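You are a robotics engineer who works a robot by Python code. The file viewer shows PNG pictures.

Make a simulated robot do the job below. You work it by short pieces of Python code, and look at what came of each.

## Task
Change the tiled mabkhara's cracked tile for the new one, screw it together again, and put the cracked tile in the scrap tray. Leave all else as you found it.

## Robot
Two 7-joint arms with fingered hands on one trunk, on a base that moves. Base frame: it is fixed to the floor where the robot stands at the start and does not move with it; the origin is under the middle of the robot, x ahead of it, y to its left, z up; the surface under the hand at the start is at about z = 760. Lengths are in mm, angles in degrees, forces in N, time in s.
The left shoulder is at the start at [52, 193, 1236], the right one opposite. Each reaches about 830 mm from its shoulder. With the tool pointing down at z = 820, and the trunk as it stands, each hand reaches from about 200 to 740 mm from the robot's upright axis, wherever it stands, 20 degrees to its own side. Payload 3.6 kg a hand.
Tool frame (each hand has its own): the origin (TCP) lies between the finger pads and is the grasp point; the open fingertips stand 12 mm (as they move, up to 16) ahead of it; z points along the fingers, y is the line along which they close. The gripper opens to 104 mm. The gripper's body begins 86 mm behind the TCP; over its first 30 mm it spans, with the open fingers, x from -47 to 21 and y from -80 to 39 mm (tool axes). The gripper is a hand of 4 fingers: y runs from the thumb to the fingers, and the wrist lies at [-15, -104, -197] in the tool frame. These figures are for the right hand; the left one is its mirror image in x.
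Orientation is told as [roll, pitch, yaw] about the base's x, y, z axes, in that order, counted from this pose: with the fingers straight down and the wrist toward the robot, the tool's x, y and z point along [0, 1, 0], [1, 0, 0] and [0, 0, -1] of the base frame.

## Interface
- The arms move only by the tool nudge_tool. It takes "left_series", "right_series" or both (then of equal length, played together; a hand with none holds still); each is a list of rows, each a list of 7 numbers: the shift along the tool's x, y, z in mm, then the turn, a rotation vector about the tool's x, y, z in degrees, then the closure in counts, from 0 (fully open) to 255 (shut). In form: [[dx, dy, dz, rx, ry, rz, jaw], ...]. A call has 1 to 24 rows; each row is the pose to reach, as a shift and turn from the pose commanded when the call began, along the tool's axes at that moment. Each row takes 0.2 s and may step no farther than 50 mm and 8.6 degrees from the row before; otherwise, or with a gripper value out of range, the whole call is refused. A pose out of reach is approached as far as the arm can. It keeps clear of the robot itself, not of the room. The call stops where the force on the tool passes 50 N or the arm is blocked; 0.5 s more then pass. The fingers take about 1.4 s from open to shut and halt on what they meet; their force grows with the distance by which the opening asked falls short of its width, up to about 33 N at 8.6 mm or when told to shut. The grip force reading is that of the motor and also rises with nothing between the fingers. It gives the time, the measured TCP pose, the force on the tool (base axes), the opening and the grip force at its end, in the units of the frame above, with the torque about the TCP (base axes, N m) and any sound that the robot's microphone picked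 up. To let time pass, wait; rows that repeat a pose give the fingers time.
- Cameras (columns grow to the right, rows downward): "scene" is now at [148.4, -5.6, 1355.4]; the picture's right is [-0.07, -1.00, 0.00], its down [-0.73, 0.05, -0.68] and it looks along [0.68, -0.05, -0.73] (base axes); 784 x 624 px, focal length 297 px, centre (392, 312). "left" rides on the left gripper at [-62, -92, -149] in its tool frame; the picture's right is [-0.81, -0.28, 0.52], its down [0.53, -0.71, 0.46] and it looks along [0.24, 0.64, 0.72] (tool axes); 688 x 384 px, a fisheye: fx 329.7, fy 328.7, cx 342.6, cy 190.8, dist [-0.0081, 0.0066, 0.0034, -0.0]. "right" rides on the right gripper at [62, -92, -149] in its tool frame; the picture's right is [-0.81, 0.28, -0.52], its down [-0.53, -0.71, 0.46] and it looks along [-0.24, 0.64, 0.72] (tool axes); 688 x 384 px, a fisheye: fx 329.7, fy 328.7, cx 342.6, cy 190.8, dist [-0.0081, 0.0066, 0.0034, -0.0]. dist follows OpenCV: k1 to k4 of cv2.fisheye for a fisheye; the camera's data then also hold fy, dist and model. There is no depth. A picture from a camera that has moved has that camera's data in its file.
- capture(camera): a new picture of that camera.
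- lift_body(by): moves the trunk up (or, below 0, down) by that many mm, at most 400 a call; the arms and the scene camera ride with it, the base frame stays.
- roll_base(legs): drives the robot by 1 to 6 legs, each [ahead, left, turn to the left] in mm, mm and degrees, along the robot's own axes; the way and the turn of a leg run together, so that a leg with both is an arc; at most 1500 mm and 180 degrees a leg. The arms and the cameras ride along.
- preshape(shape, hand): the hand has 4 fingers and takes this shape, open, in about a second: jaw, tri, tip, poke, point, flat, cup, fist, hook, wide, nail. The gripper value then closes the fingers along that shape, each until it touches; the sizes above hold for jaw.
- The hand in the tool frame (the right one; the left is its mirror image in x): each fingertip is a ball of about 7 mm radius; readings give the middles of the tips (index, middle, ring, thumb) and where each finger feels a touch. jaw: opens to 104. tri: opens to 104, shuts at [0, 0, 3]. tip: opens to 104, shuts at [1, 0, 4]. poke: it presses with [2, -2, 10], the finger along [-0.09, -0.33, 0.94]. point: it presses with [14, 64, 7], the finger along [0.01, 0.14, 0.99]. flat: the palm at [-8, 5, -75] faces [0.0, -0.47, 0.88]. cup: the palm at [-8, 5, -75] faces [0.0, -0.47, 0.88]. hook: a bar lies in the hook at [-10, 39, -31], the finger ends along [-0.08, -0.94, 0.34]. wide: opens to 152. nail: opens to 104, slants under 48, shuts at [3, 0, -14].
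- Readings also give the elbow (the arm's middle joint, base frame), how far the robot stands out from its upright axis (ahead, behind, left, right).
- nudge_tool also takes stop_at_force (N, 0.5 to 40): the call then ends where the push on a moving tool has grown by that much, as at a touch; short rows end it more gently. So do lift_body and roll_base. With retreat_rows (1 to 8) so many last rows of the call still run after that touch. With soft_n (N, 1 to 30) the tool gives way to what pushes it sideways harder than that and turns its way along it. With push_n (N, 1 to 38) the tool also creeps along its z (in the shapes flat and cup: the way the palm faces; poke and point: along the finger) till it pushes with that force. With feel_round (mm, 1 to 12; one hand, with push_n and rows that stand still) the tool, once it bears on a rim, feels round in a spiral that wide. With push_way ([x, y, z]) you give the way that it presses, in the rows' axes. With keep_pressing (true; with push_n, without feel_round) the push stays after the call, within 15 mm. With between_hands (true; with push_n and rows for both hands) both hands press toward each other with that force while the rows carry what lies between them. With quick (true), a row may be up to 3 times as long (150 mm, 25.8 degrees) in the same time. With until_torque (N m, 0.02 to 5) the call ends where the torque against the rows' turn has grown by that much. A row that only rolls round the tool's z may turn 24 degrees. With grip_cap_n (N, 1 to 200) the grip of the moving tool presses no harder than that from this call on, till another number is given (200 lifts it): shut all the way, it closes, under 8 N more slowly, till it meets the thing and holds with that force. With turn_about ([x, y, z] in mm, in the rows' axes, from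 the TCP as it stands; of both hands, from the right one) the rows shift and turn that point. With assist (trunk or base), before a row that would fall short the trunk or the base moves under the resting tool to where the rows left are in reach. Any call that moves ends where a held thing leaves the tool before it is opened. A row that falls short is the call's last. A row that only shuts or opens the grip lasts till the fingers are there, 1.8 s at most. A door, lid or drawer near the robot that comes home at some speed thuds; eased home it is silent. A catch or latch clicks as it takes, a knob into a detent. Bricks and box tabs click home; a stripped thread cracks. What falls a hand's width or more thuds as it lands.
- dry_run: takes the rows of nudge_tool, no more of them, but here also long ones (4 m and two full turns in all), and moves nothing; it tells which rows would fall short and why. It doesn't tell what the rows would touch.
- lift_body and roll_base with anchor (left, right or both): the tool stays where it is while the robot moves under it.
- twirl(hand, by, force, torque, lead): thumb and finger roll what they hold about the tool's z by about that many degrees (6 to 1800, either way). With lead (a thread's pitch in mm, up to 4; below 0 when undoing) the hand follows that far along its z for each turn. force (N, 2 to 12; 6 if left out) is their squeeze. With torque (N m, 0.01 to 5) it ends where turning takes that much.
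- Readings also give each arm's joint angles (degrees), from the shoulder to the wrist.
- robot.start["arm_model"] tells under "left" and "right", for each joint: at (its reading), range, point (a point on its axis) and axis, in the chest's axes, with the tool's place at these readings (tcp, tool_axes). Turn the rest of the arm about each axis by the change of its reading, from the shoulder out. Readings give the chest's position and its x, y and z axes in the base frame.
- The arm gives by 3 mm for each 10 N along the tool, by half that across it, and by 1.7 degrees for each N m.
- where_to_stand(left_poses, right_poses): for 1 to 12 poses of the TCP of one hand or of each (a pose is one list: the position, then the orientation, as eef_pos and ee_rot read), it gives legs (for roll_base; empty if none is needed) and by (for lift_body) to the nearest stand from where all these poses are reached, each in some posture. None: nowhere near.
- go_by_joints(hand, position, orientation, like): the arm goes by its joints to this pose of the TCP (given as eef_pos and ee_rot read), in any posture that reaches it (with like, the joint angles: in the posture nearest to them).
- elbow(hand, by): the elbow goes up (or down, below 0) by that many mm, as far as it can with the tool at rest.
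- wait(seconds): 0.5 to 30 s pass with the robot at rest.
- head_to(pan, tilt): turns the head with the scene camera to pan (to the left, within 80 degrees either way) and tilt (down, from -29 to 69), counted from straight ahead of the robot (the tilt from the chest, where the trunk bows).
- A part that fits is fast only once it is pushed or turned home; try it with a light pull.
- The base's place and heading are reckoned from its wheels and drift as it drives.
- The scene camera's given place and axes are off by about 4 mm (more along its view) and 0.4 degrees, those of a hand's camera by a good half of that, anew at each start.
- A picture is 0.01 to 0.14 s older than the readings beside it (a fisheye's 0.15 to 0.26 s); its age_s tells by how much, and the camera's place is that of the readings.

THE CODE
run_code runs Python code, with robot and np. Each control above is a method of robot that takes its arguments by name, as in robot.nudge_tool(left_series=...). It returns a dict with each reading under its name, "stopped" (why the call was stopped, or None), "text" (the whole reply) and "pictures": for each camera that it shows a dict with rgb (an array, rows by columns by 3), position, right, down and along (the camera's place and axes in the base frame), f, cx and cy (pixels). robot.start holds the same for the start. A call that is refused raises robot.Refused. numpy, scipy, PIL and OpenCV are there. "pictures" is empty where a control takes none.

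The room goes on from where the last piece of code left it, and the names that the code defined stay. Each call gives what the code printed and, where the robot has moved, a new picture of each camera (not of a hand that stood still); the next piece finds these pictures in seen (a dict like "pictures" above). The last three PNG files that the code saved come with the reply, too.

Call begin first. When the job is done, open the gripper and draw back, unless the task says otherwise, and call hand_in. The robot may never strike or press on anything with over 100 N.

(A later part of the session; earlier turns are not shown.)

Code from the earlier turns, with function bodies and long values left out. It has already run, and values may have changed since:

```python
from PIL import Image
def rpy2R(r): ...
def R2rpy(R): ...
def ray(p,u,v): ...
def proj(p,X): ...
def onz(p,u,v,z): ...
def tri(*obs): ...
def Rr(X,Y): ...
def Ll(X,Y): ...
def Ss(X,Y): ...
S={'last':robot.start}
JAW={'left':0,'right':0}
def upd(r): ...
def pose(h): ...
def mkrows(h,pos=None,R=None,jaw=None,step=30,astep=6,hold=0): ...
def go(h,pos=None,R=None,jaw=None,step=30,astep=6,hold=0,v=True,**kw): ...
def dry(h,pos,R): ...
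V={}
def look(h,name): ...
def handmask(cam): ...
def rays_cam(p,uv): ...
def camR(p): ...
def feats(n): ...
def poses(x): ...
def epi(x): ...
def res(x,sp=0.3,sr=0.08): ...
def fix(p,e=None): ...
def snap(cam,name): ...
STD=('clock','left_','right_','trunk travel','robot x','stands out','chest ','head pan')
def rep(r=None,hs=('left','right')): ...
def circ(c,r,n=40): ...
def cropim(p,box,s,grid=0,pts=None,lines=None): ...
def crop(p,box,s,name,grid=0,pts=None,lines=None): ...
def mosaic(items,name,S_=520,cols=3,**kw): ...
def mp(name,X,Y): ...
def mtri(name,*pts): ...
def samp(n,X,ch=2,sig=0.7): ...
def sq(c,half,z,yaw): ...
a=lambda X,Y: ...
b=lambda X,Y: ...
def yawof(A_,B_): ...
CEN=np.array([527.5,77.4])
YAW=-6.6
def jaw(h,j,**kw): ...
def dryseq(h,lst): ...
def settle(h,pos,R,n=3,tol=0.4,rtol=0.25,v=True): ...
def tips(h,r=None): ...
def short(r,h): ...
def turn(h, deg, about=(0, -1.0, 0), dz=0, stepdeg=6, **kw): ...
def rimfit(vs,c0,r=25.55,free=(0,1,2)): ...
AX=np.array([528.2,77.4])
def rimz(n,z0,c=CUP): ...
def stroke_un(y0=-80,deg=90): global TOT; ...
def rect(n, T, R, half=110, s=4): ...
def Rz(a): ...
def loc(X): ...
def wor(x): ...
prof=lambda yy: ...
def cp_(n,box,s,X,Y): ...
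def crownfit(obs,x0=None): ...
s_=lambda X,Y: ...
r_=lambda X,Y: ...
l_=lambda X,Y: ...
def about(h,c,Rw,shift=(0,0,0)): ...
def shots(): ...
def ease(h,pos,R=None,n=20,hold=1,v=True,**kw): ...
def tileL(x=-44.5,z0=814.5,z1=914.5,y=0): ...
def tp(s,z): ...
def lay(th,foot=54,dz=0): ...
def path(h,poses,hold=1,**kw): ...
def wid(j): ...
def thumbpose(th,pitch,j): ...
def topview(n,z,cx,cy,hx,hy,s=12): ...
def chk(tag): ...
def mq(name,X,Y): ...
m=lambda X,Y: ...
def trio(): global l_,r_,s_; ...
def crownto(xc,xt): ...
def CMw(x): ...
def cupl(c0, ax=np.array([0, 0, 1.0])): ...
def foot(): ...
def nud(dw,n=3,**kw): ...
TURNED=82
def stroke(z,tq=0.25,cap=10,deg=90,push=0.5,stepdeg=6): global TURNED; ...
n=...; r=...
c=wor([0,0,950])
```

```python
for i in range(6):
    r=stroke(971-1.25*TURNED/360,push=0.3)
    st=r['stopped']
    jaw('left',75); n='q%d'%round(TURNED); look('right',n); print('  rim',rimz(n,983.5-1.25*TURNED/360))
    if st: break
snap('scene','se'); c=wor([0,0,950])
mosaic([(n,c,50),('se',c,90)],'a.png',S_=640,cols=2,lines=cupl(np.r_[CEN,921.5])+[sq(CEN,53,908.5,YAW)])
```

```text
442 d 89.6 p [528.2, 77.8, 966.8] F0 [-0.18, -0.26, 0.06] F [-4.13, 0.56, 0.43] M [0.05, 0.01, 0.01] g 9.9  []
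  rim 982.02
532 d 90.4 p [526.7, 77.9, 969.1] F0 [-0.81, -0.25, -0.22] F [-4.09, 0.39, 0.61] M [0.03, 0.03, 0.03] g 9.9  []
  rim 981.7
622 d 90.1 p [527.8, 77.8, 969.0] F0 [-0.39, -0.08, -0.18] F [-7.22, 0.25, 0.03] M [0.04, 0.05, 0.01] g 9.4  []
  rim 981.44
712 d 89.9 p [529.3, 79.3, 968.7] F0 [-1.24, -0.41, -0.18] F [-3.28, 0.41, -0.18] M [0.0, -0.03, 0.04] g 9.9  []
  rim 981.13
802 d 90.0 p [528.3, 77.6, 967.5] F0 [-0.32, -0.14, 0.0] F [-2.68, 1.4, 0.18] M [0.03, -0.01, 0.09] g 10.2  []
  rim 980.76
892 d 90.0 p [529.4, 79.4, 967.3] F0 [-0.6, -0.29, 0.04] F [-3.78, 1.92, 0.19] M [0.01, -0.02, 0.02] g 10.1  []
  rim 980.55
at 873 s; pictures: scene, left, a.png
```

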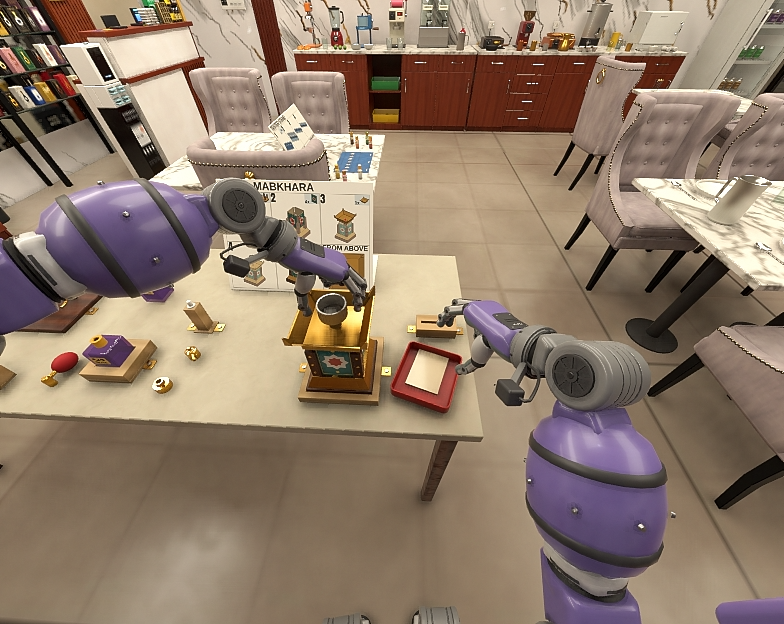

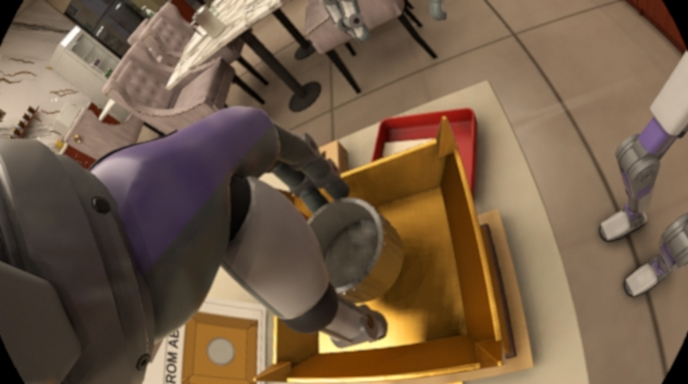

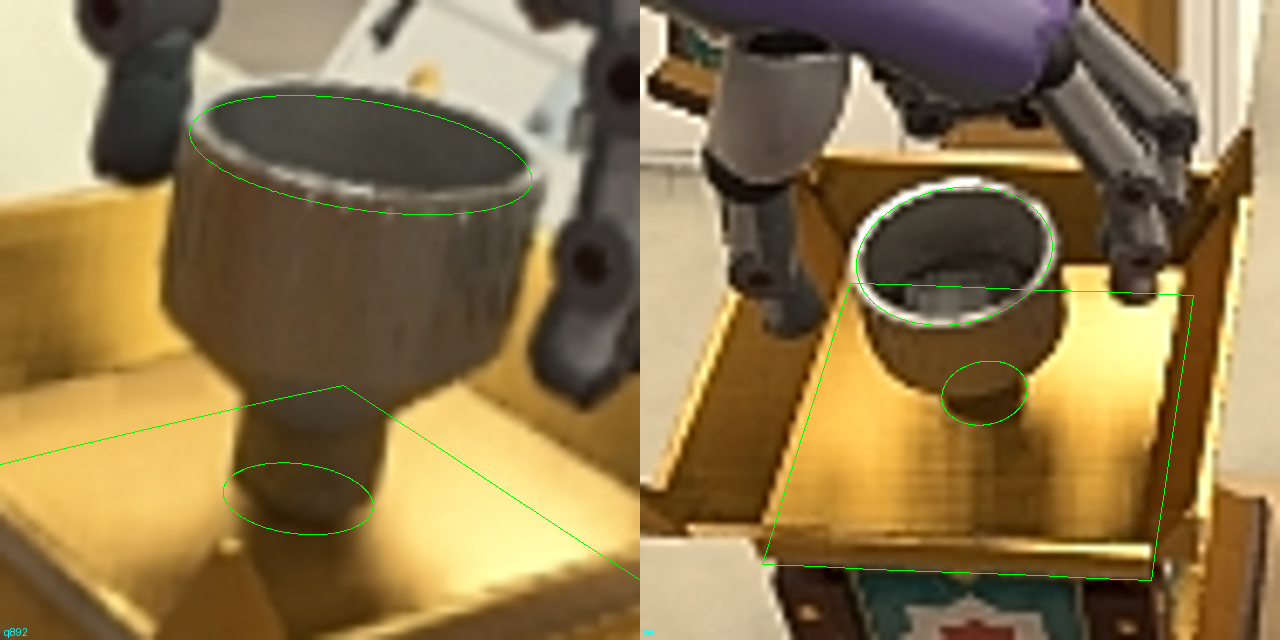

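```python
AX=np.array([527.2,77.2]); print(S['last']['left_joint angles'],S['last']['chest position'])
for i in range(5):
    r=stroke(971-1.25*TURNED/360,push=0.3,tq=0.2)
    st=r['stopped']
    jaw('left',75); n='q%d'%round(TURNED); look('right',n); print('  rim',rimz(n,983.5-1.25*TURNED/360))
    if st: break
snap('scene','se'); c=wor([0,0,950])
mosaic([(n,c,50),('se',c,90)],'a.png',S_=640,cols=2,lines=cupl(np.r_[CEN,921.5])+[sq(CEN,53,908.5,YAW)])
```

```text
[99.5, 39.0, -84.9, 84.7, 105.0, -58.0, -42.2] [33.1, -0.1, 1243.3]
982 d 90.0 p [527.0, 78.9, 969.3] F0 [-0.74, -0.26, -0.08] F [-5.46, 3.46, 0.76] M [-0.01, 0.0, 0.02] g 9.8  []
  rim 980.24
1073 d 90.6 p [525.7, 77.9, 968.0] F0 [0.3, -0.05, 0.01] F [2.39, 1.96, -0.34] M [0.04, 0.0, 0.05] g 10.2  []
  rim 979.92
1163 d 89.8 p [528.5, 78.6, 967.0] F0 [0.05, 0.07, -0.13] F [1.8, 2.81, -0.13] M [0.03, -0.01, 0.06] g 10.3  []
  rim 979.56
1253 d 90.0 p [527.2, 78.6, 969.1] F0 [0.33, -0.06, 0.03] F [1.92, 2.57, -0.14] M [0.04, -0.03, 0.0] g 10.0  []
  rim 979.3
1342 d 89.8 p [529.4, 76.6, 965.0] F0 [-0.08, -0.11, -0.19] F [-0.39, 3.8, 0.12] M [0.13, 0.02, 0.01] g 10.3  []
  rim 978.99
at 930 s; pictures: scene, left, a.png
```

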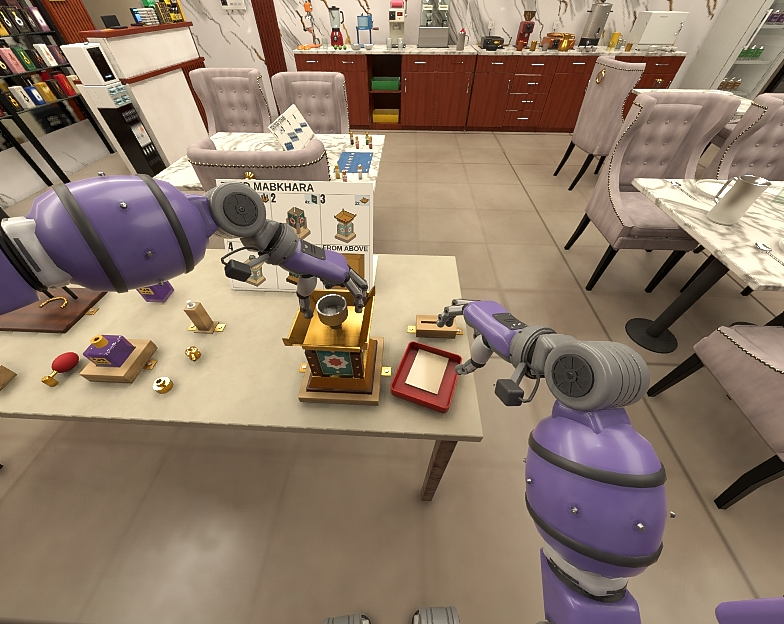

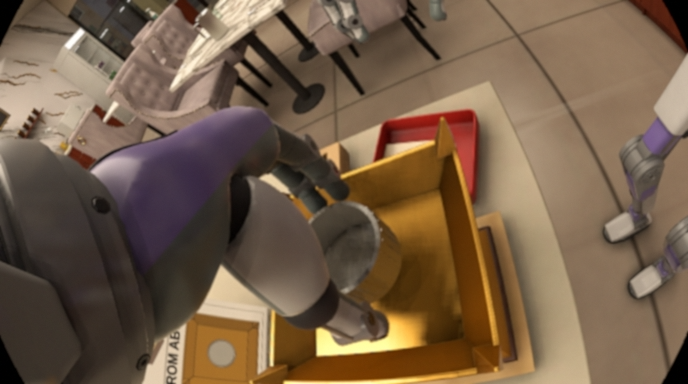

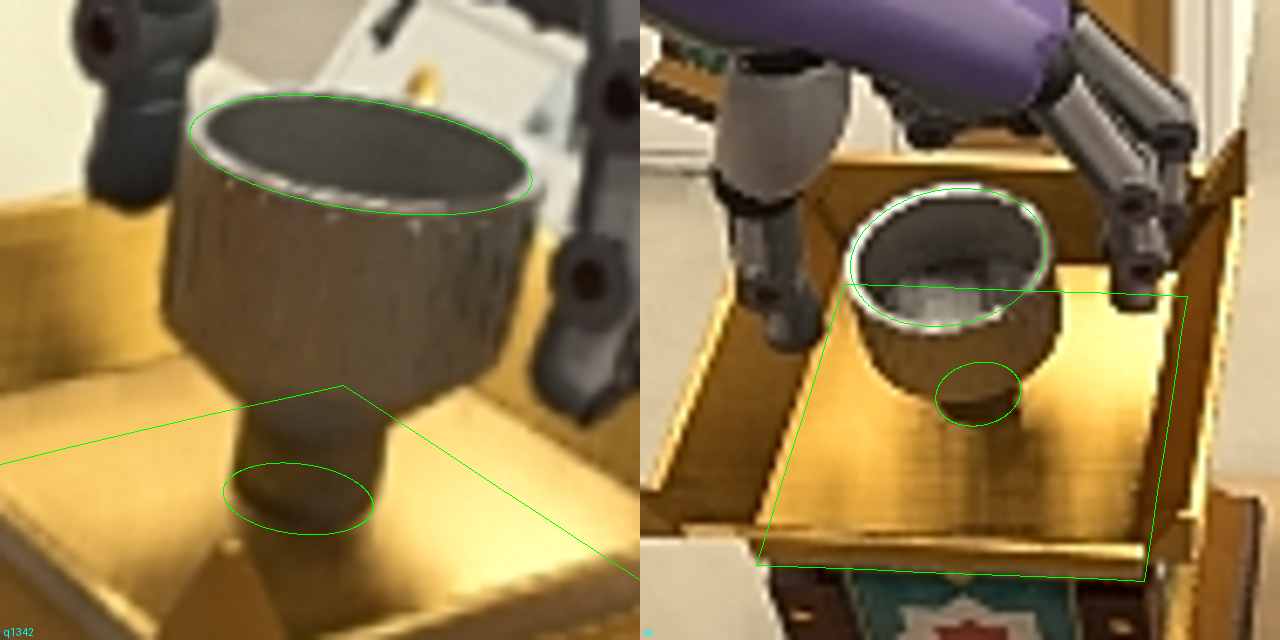

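```python
AX=np.array([527.6,76.8])
for i in range(3):
    r=stroke(966,push=0.3,tq=0.2,deg=88,stepdeg=4)
    st=r['stopped']
    if st: 
        r=upd(robot.wait(seconds=0.5)); short(r,'left'); break
    jaw('left',75); n='q%d'%round(TURNED); look('right',n); print('  rim',rimz(n,978.5))
n='q%d'%round(TURNED); look('right',n); print('  rim',rimz(n,978.5))
snap('scene','se'); c=wor([0,0,950])
mosaic([(n,c,50),('se',c,90)],'a.png',S_=640,cols=2,lines=cupl(np.r_[CEN,921.5])+[sq(CEN,53,908.5,YAW)])
```

```text
1430 d 88.1 p [528.9, 79.6, 965.3] F0 [0.43, 0.12, -0.08] F [-1.35, 1.93, -0.21] M [-0.01, 0.0, 0.03] g 10.3  []
  rim 978.75
1514 d 83.7 p [525.4, 76.3, 964.6] F0 [0.21, 0.1, -0.06] F [-4.2, 3.3, 0.5] M [0.02, -0.02, 0.17] g 10.1 stopped in row 22 (left hand): the torque grew by the amount asked; the commanded pose is now the measured one ['stopped in row 22 (left hand): the torque grew by the amount asked; the commanded pose is now the measured one']
955.3 p [525.4, 76.3, 964.6] r [-0.1, -0.1, -73.7] F [-5.06, 2.67, 0.43] M [-0.01, 0.03, 0.15] w 45.9 g 9.9  []
  rim 978.8
at 956 s; pictures: scene, left, a.png
```

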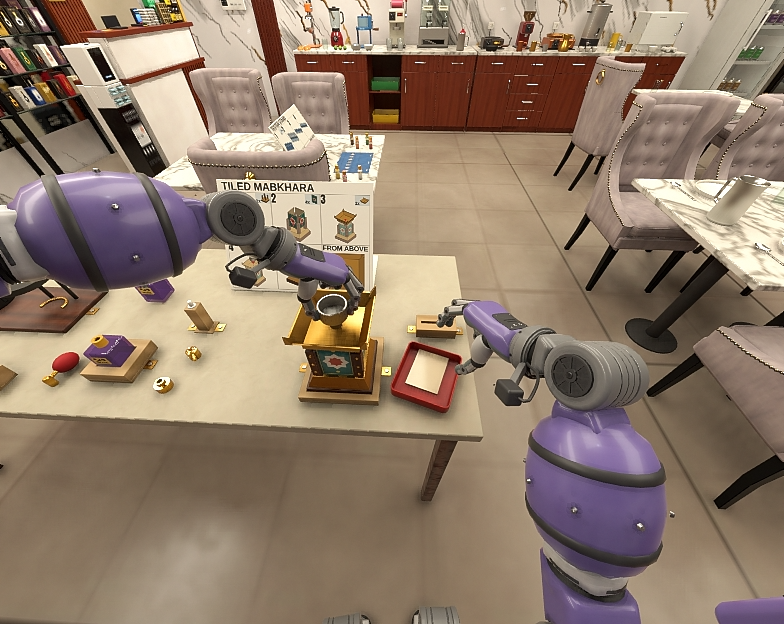

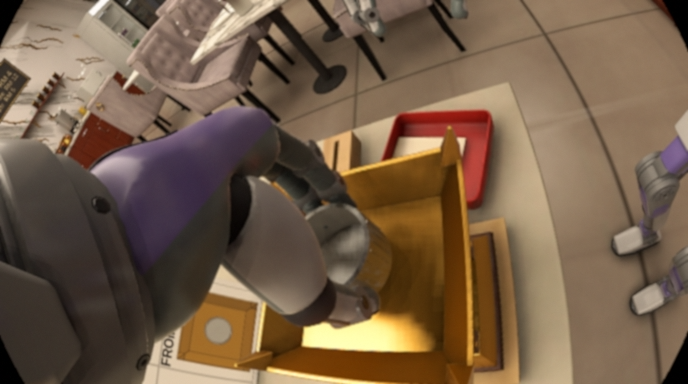

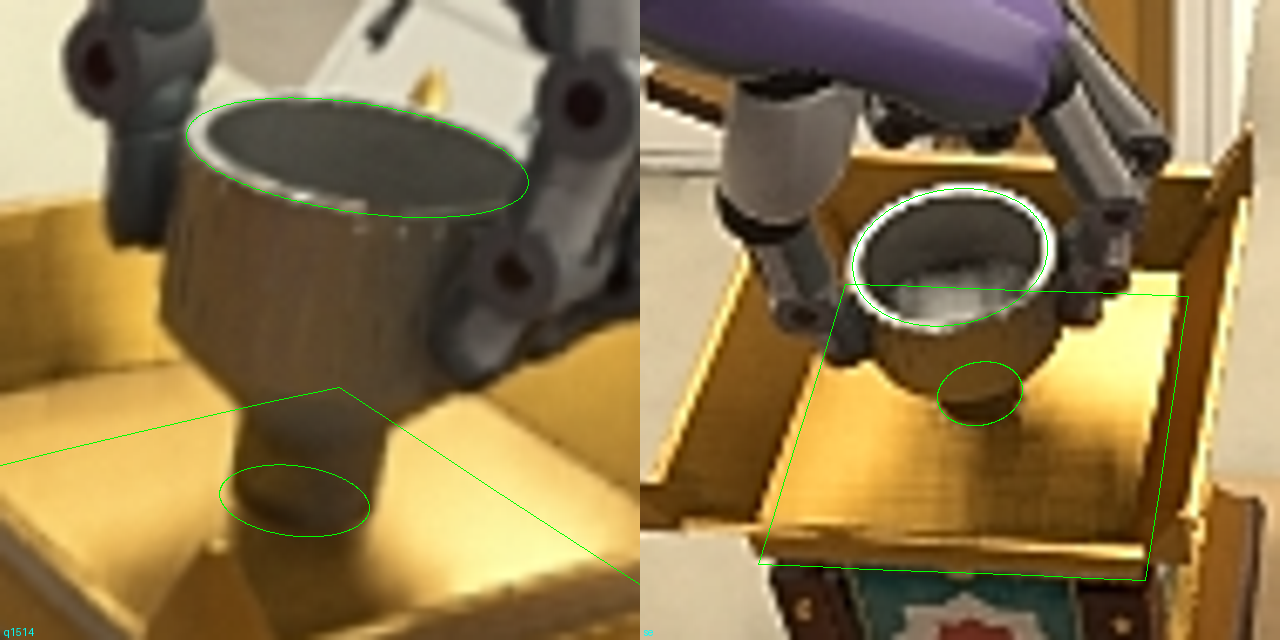

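```python
r=jaw('left',75); short(r,'left')
look('right','re'); snap('scene','se'); snap('left','le'); print('rim',rimz('re',978.5))
c=wor([0,0,925]); x0=np.array([527.5,77.4,921.5,0,0,YAW])
mosaic([('re',c,105),('se',c,100),('q1430',c,105),('le',c,100)],'a.png',S_=800,cols=2,lines=[sq(CEN,53,908.5,YAW)],pts=CMw(x0))
```

```text
958.0 p [524.5, 75.9, 964.7] r [0.0, 0.0, -73.9] F [-1.01, 0.23, 0.07] M [0.0, 0.0, -0.02] w 73.1 g 0.2  ["left joints allow a turn about the tool's z of: [130.0, -20.0]"]
rim 978.75
at 959 s; pictures: scene, left, a.png
```

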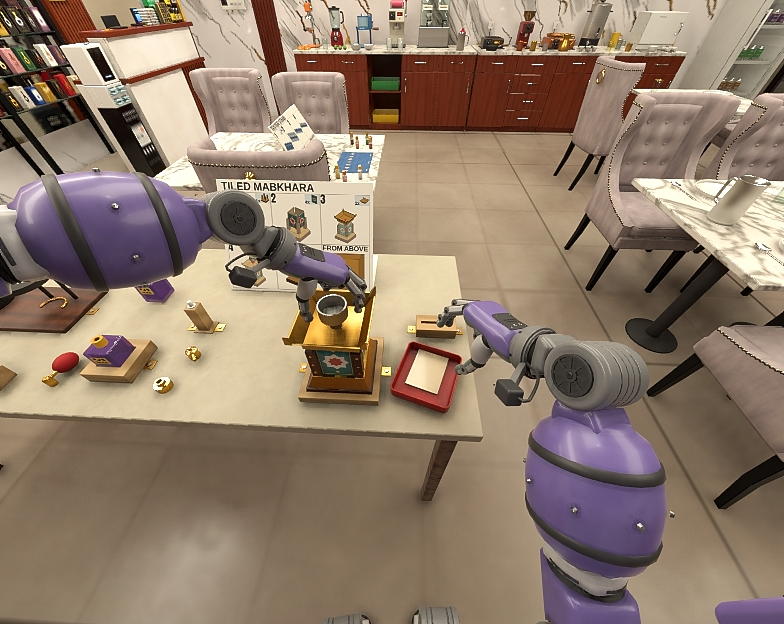

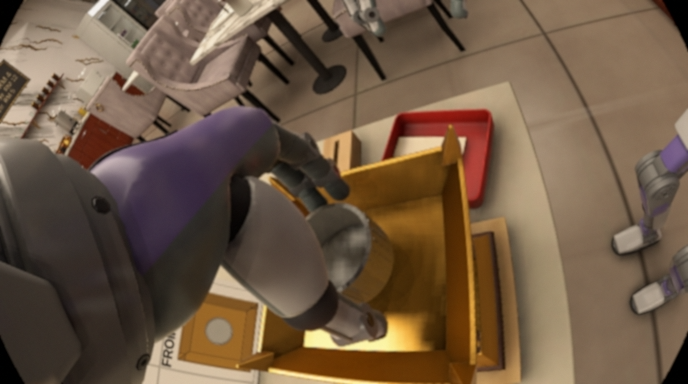

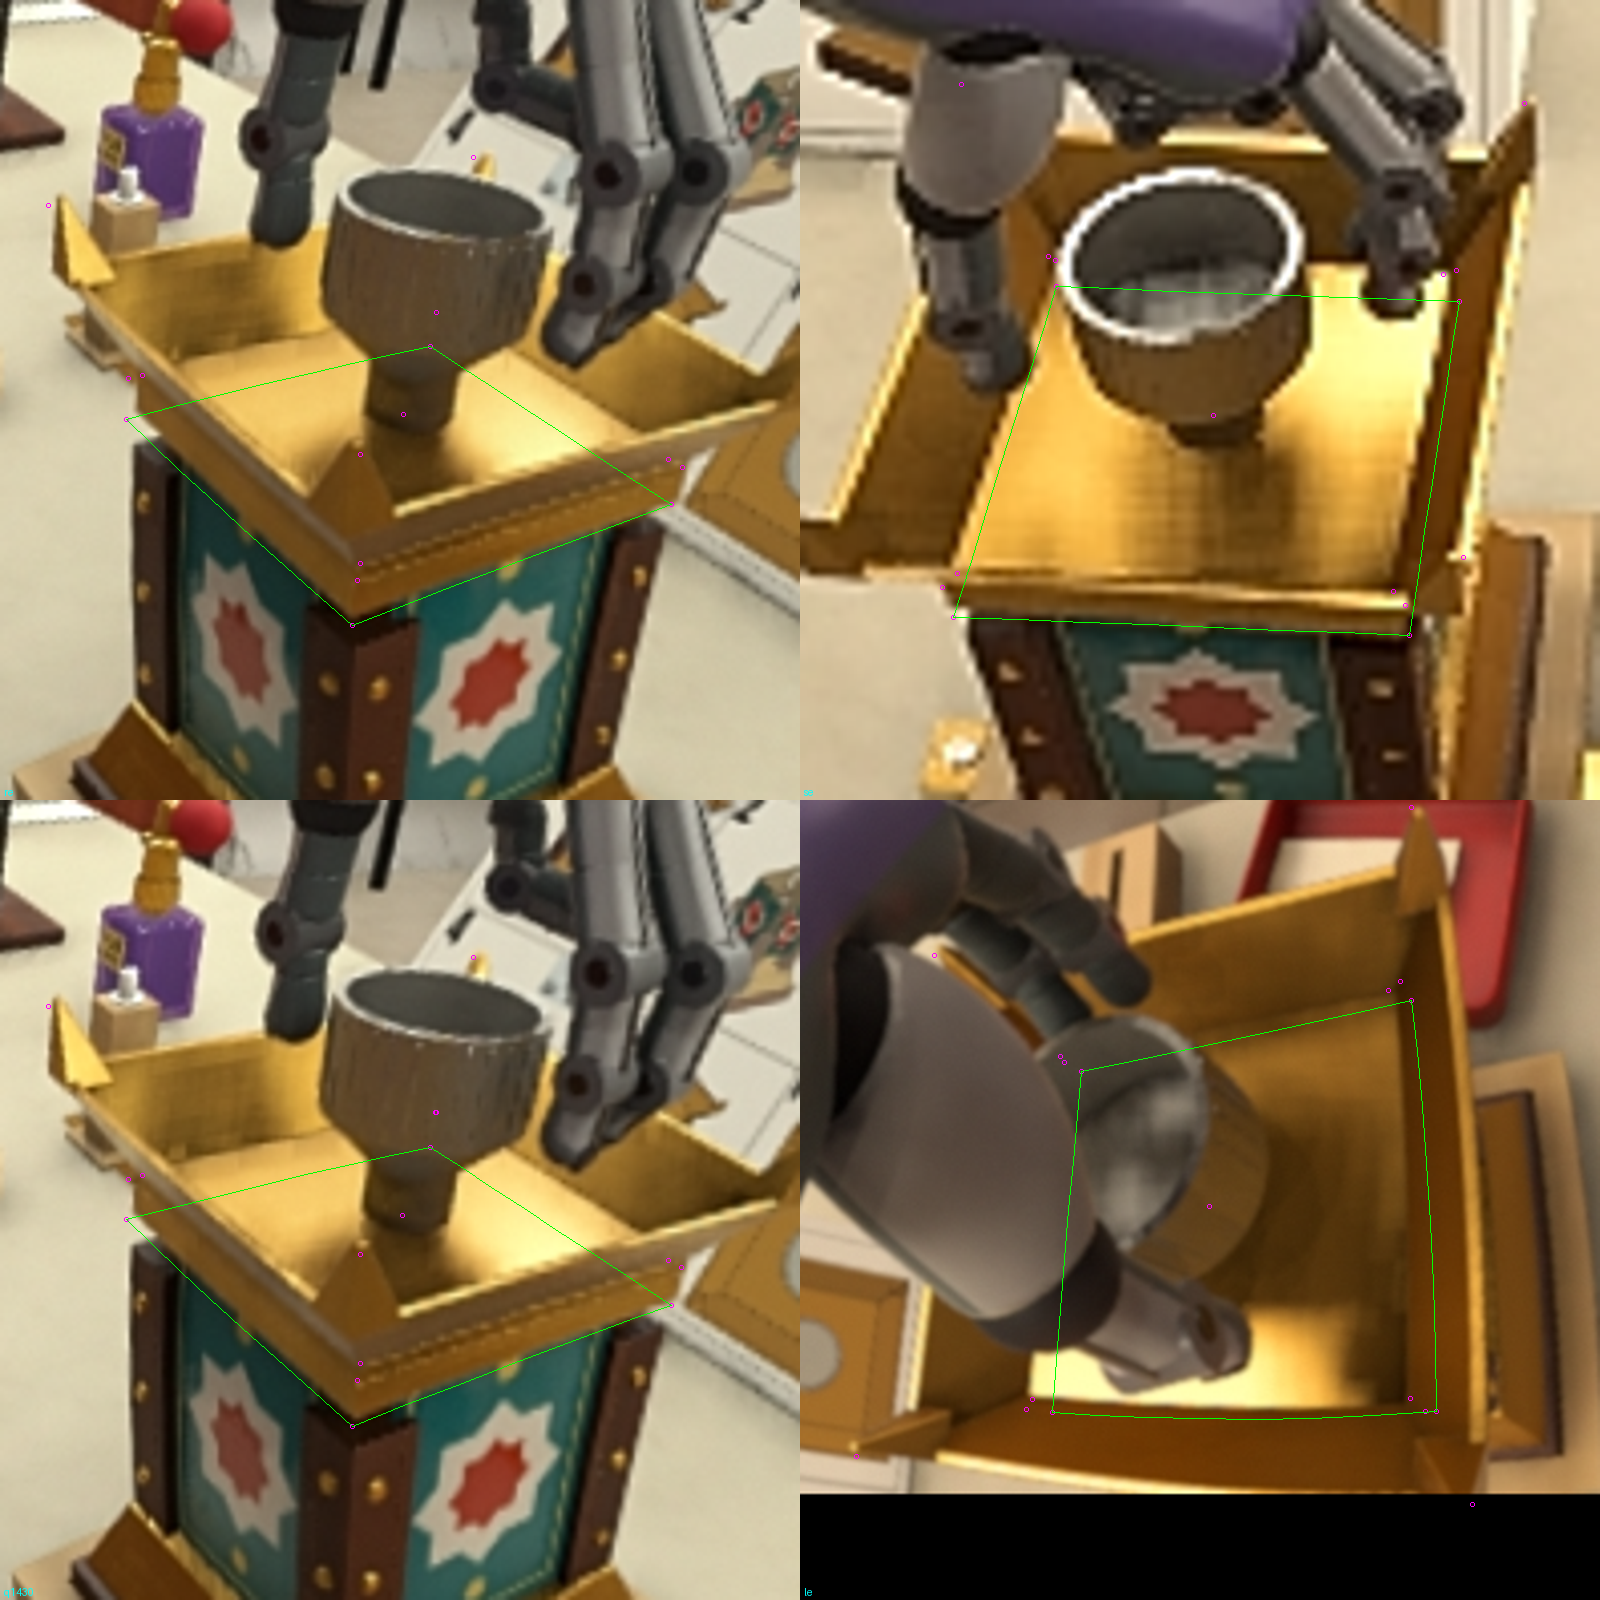

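```python
go('left',[AX[0],AX[1],966],[0,0,-20],step=10,astep=7,hold=2,v=False)
rows=[[0,0,0,0,0,0,j] for j in (105,125,140,255,255,255)]
r=upd(robot.nudge_tool(left_series=rows,grip_cap_n=12)); JAW['left']=255; short(r,'left')
p,R=pose('left'); ab=R.T@(np.r_[AX,p[2]]-p); ab[2]=0
for i in range(8):
    rows=[[0,0,0,0,0,1.5,255]]+[[0,0,0,0,0,3,255]]*4
    r=upd(robot.nudge_tool(left_series=rows,turn_about=list(ab)))
    print(r['left_ee_rot'][2],r.get('left_mean force'),r['left_moment'],r['left_touch'],r['stopped'] or '',[l for l in r['text'].split('\n') if not l.startswith(STD) and 'joints allow' not in l])
    if r['left_moment'][2]>0.3 or r['stopped']: break
look('right','re'); snap('scene','se'); print('rim',rimz('re',978.5)); short(S['last'],'left')
mosaic([('re',c,105),('se',c,100)],'a.png',S_=800,cols=2,lines=[sq(CEN,53,908.5,YAW)],pts=CMw(x0))
```

```text
963.1 p [527.5, 77.7, 966.5] r [0.0, 0.0, -19.9] F [-0.52, -0.13, 0.04] M [0.02, -0.02, 0.0] w 44.9 g 11.7  ["left joints allow a turn about the tool's z of: [20.0, -140.0]"]
-22.7 [-0.37, 0.58, 0.37] [-0.02, -0.02, 0.14] [[-6.3, 24.9, 4.0], [8.2, 25.6, 3.5], None, [0.1, -26.6, 2.7]]  []
-25.5 [-2.82, 2.31, 2.15] [-0.02, 0.07, 0.18] [[-7.1, 24.2, 3.4], [7.8, 24.7, 3.2], None, [-0.5, -27.4, 3.5]]  []
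-28.4 [-3.09, 0.78, 0.02] [-0.02, 0.0, 0.21] [[-7.1, 24.3, 3.6], [8.8, 24.7, 3.2], None, [-0.1, -27.4, 2.8]]  []
-31.2 [-3.05, 0.72, -0.02] [0.01, 0.0, 0.2] [[-6.9, 24.0, 3.7], [8.2, 25.3, 3.0], None, [0.9, -27.1, 2.7]]  []
-34.5 [-2.96, 0.82, 0.13] [0.01, 0.05, 0.24] [[-6.8, 23.3, 4.5], [8.2, 25.5, 2.9], None, [1.1, -27.1, 3.3]]  []
-37.6 [-4.3, 1.24, 0.69] [0.01, 0.01, 0.23] [[-7.4, 24.0, 4.0], [7.9, 24.8, 3.7], None, [1.0, -27.3, 3.4]]  []
-40.4 [-4.25, 1.2, 1.55] [0.05, 0.03, 0.32] [[-7.1, 23.7, 4.1], [7.7, 25.1, 4.6], None, [0.7, -27.0, 3.0]]  []
rim 978.75
971.3 p [527.7, 77.6, 965.3] r [-0.2, 0.0, -40.4] F [-4.35, 1.27, 1.35] M [0.03, 0.01, 0.29] w 44.4 g 12.1  []
at 971 s; pictures: scene, left, a.png
```

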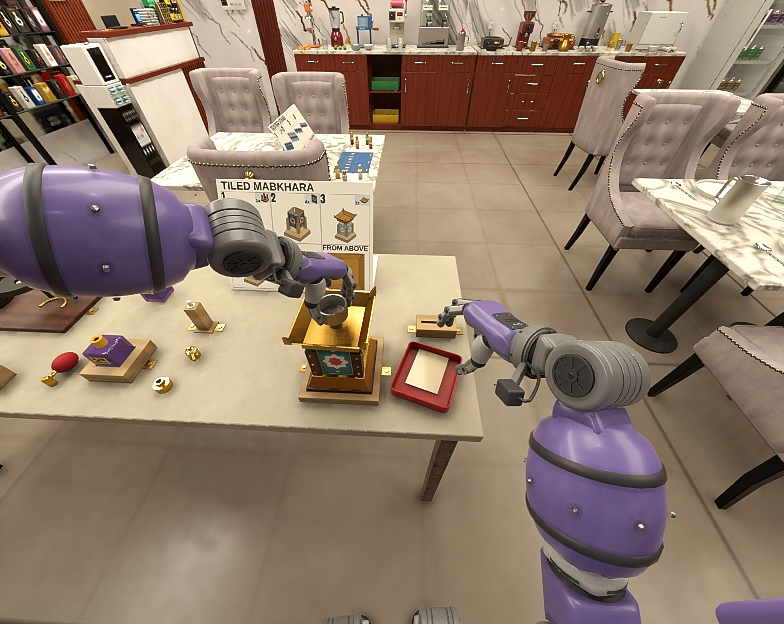

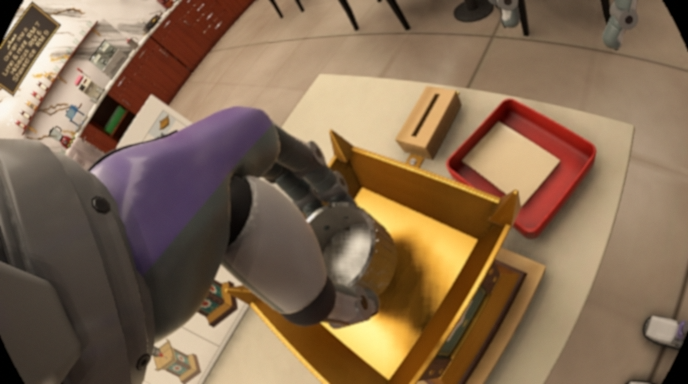

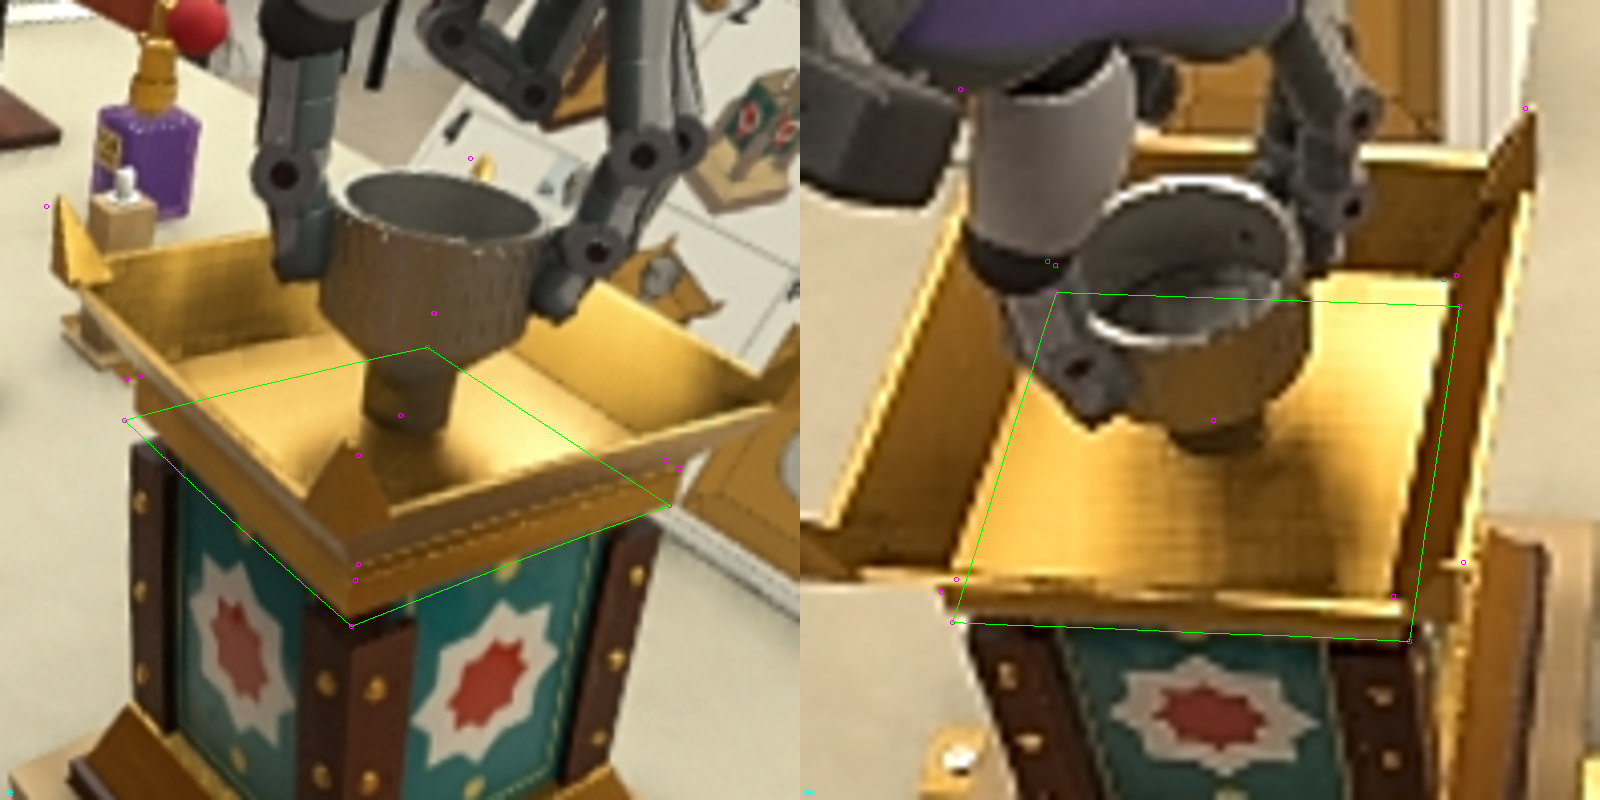

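```python
def ribs(n,zs=(960,963,966,969,972),r_=26.6,a0=None):
    cam=V[n]['position']; am=np.degrees(np.arctan2(cam[1]-CEN[1],cam[0]-CEN[0]))
    an=np.arange(a0-45,a0+45,0.5); out=[]
    for z in zs:
        P_=np.c_[CEN[0]+r_*np.cos(np.radians(an)),CEN[1]+r_*np.sin(np.radians(an)),np.full(len(an),z)]
        out.append(samp(n,P_))
    return an,np.mean(out,0)
look('right','z0'); snap('left','z0l')
rows=[[0,0,0,0,0,2,255]]+[[0,0,0,0,0,4,255]]*4
r=upd(robot.nudge_tool(left_series=rows,turn_about=list(ab))); short(r,'left')
look('right','z1'); snap('left','z1l'); short(S['last'],'left')
c2=wor([0,0,960])
mosaic([('z0',c2,35),('z1',c2,35),('z0l',c2,42),('z1l',c2,42)],'a.png',S_=760,cols=2)
```

```text
972.9 p [528.0, 78.0, 965.5] r [-0.2, 0.1, -44.3] F [-3.36, 0.99, -0.41] M [0.01, 0.05, 0.3] w 44.2 g 12.1  ["left joints allow a turn about the tool's z of: [0.0, -170.0]"]
973.4 p [527.9, 78.0, 965.6] r [-0.2, 0.1, -44.3] F [-3.3, 0.36, 0.1] M [0.05, 0.06, 0.31] w 44.2 g 12.1  []
at 973 s; pictures: scene, left, a.png
```

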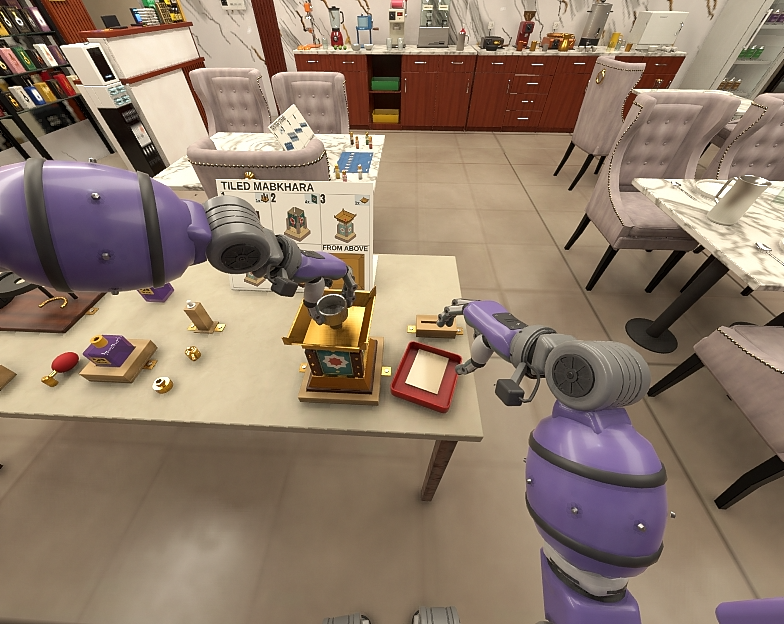

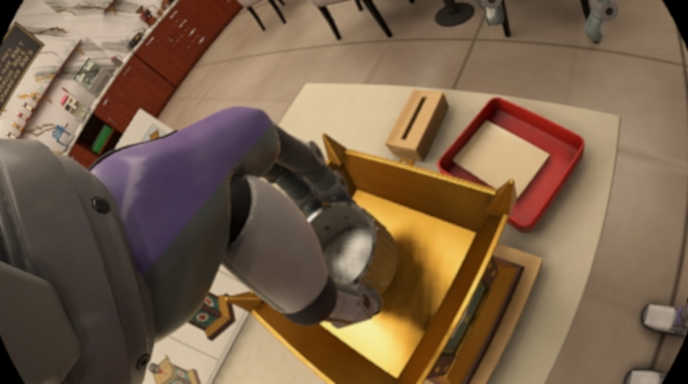

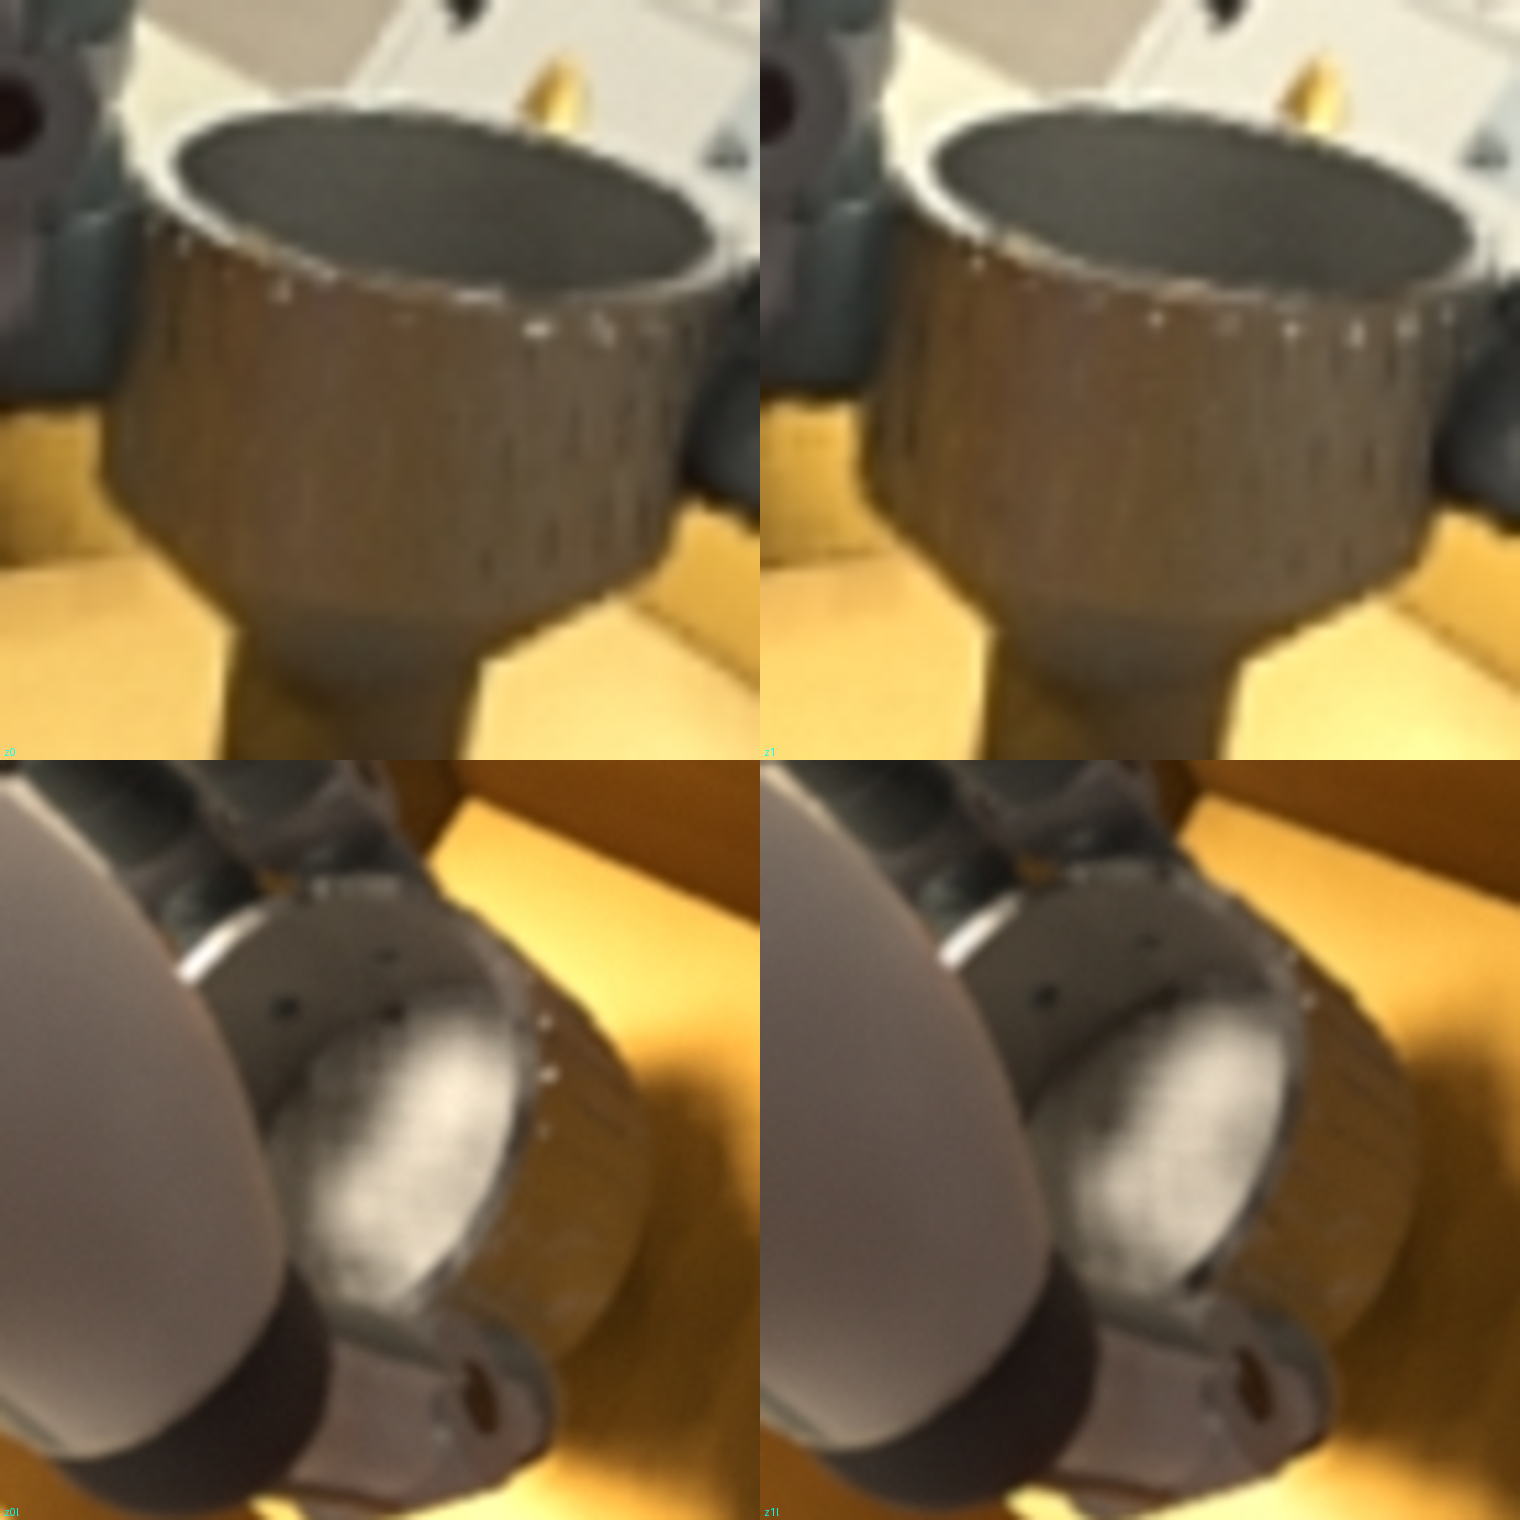

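```python
r=jaw('left',110); short(r,'left')
rows=[[0,0,0,0,0,0,j] for j in (125,140,255,255,255)]
r=upd(robot.nudge_tool(left_series=rows,grip_cap_n=12)); JAW['left']=255; short(r,'left')
r=nud([0,0,4],n=8,stop_at_force=4); short(r,'left')
look('right','z2'); short(S['last'],'left'); print('rim',rimz('z2',978.5))
r=jaw('left',60); short(r,'left')
look('right','z3'); print('rim',rimz('z3',978.5))
c=wor([0,0,925])
mosaic([('z2',c,90),('z3',c,90)],'a.png',S_=760,cols=2)
```

```text
975.0 p [528.6, 77.2, 967.9] r [-0.2, 0.1, -44.7] F [-0.92, 0.18, -0.05] M [-0.01, -0.02, 0.0] w 60.8 g 0.1  ["left joints allow a turn about the tool's z of: [0.0, -170.0]"]
976.8 p [528.8, 76.8, 967.3] r [-0.2, 0.2, -44.6] F [-1.68, 1.44, 0.0] M [-0.03, 0.01, -0.01] w 46.9 g 12.0  ["left joints allow a turn about the tool's z of: [0.0, -170.0]"]
978.9 p [528.5, 76.9, 967.5] r [-0.2, 0.3, -44.7] F [-0.9, 0.8, -0.1] M [-0.02, -0.01, 0.06] w 46.2 g 12.5 stopped in row 8 (left hand): the force on the tool changed by as much as was asked; the commanded pose now lies on the row's line, as far along as the tool got ["left joints allow a turn about the tool's z of: [0.0, -170.0]", "stopped in row 8 (left hand): the force on the tool changed by as much as was asked; the commanded pose now lies on the row's line, as far along as the tool got"]
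979.4 p [528.7, 76.7, 967.5] r [-0.2, 0.3, -44.6] F [-2.05, 1.43, 0.21] M [0.0, -0.01, 0.03] w 46.0 g 12.0  []
rim 978.65
981.2 p [528.0, 76.0, 968.1] r [-0.2, 0.3, -44.6] F [-0.78, 0.42, -0.12] M [0.01, -0.02, 0.04] w 80.2 g 0.1  ["left joints allow a turn about the tool's z of: [0.0, -170.0]"]
rim 978.65
at 982 s; pictures: scene, left, a.png
```

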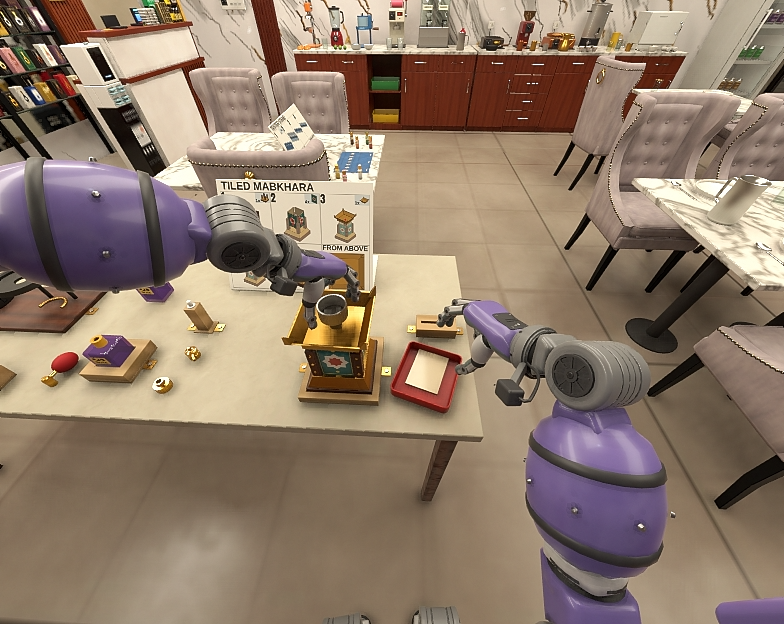

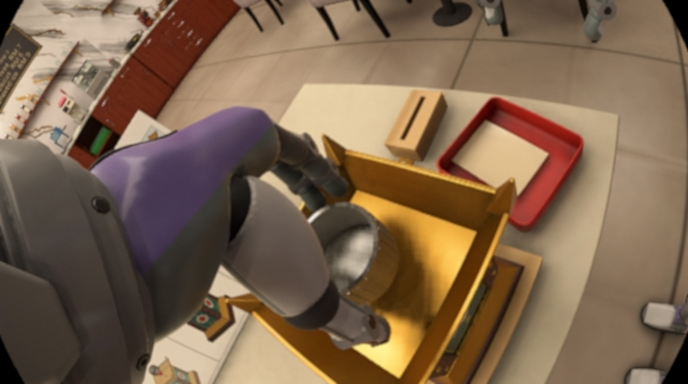

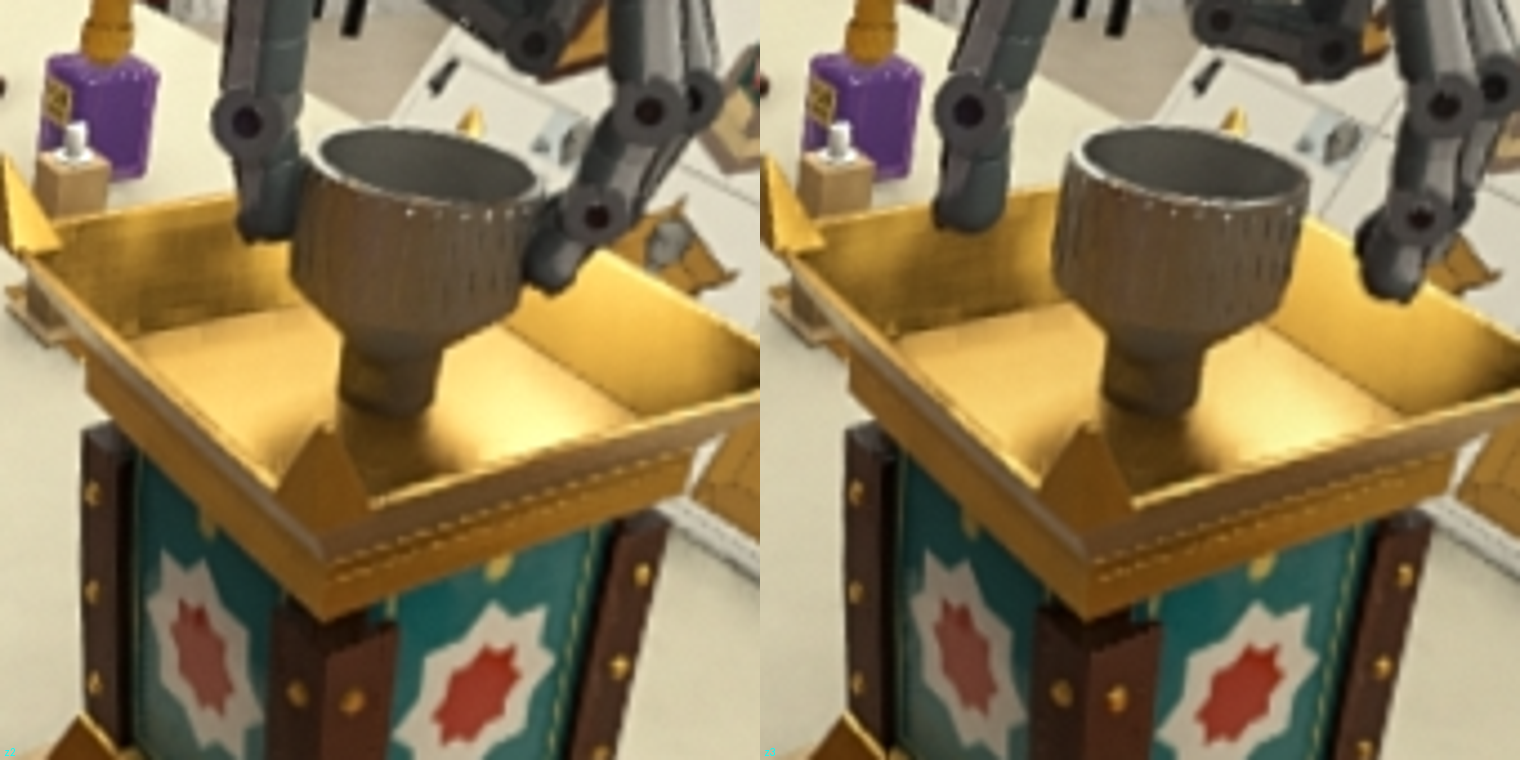

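```python
p,R=pose('left')
r=ease('left',p+[0,0,65],R,n=10,hold=1,v=False,stop_at_force=4); short(r,'left')
dryseq('left',[([520,200,1050],[0,0,-40]),([480,290,1040],[0,-10,-30])])
r=go('left',[520,200,1050],[0,0,-40],step=20,v=False); short(r,'left')
r=go('left',[480,290,1040],[0,-10,-30],step=20,hold=2,v=False); short(r,'left')
look('right','fin_r'); snap('scene','fin_s'); snap('left','fin_l')
print('rim scene now/start',rimfit(['fin_s'],[527.23,77.36,977.5],free=[2]),rimfit(['s0'],[527.23,77.36,977.5],free=[2]))
c=wor([0,0,890])
mosaic([('fin_s',c,150),('s0',c,150),('fin_r',c,130),('rb',c,130)],'a.png',S_=800,cols=2)
a_=Image.fromarray(V['s0']['rgb'][150:450,0:500]).resize((1250,750),Image.LANCZOS); b_=Image.fromarray(V['fin_s']['rgb'][150:450,0:500]).resize((1250,750),Image.LANCZOS)
Image.fromarray(np.vstack([np.array(a_),np.array(b_)])).save('b.png')
```

```text
985.2 p [528.4, 76.0, 1032.5] r [-0.2, 0.3, -44.6] F [-0.5, 0.0, -0.3] M [-0.03, -0.03, 0.0] w 80.2 g 0.1  ["left joints allow a turn about the tool's z of: [150.0, -170.0]"]
every row is in reach
left fingertips at the last pose, as now bent (base frame): [[517.0, 259.0, 1043.0], [526.0, 275.0, 1043.0], [479.0, 321.0, 1092.0], [441.0, 314.0, 1027.0]]
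987.1 p [519.3, 201.4, 1046.8] r [0.0, -0.5, -40.4] F [-1.3, 0.0, -0.5] M [0.01, -0.02, 0.01] w 80.2 g 0.1  ["left joints allow a turn about the tool's z of: [160.0, -170.0]"]
988.7 p [480.8, 288.5, 1042.2] r [0.5, -9.9, -30.0] F [-0.19, 0.65, 0.33] M [0.03, -0.01, -0.02] w 80.2 g 0.0  ["left joints allow a turn about the tool's z of: [180.0, -150.0]"]
rim scene now/start [527.23  77.36 977.71] [527.23  77.36 977.46]
at 989 s; pictures: scene, left, a.png, b.png
```

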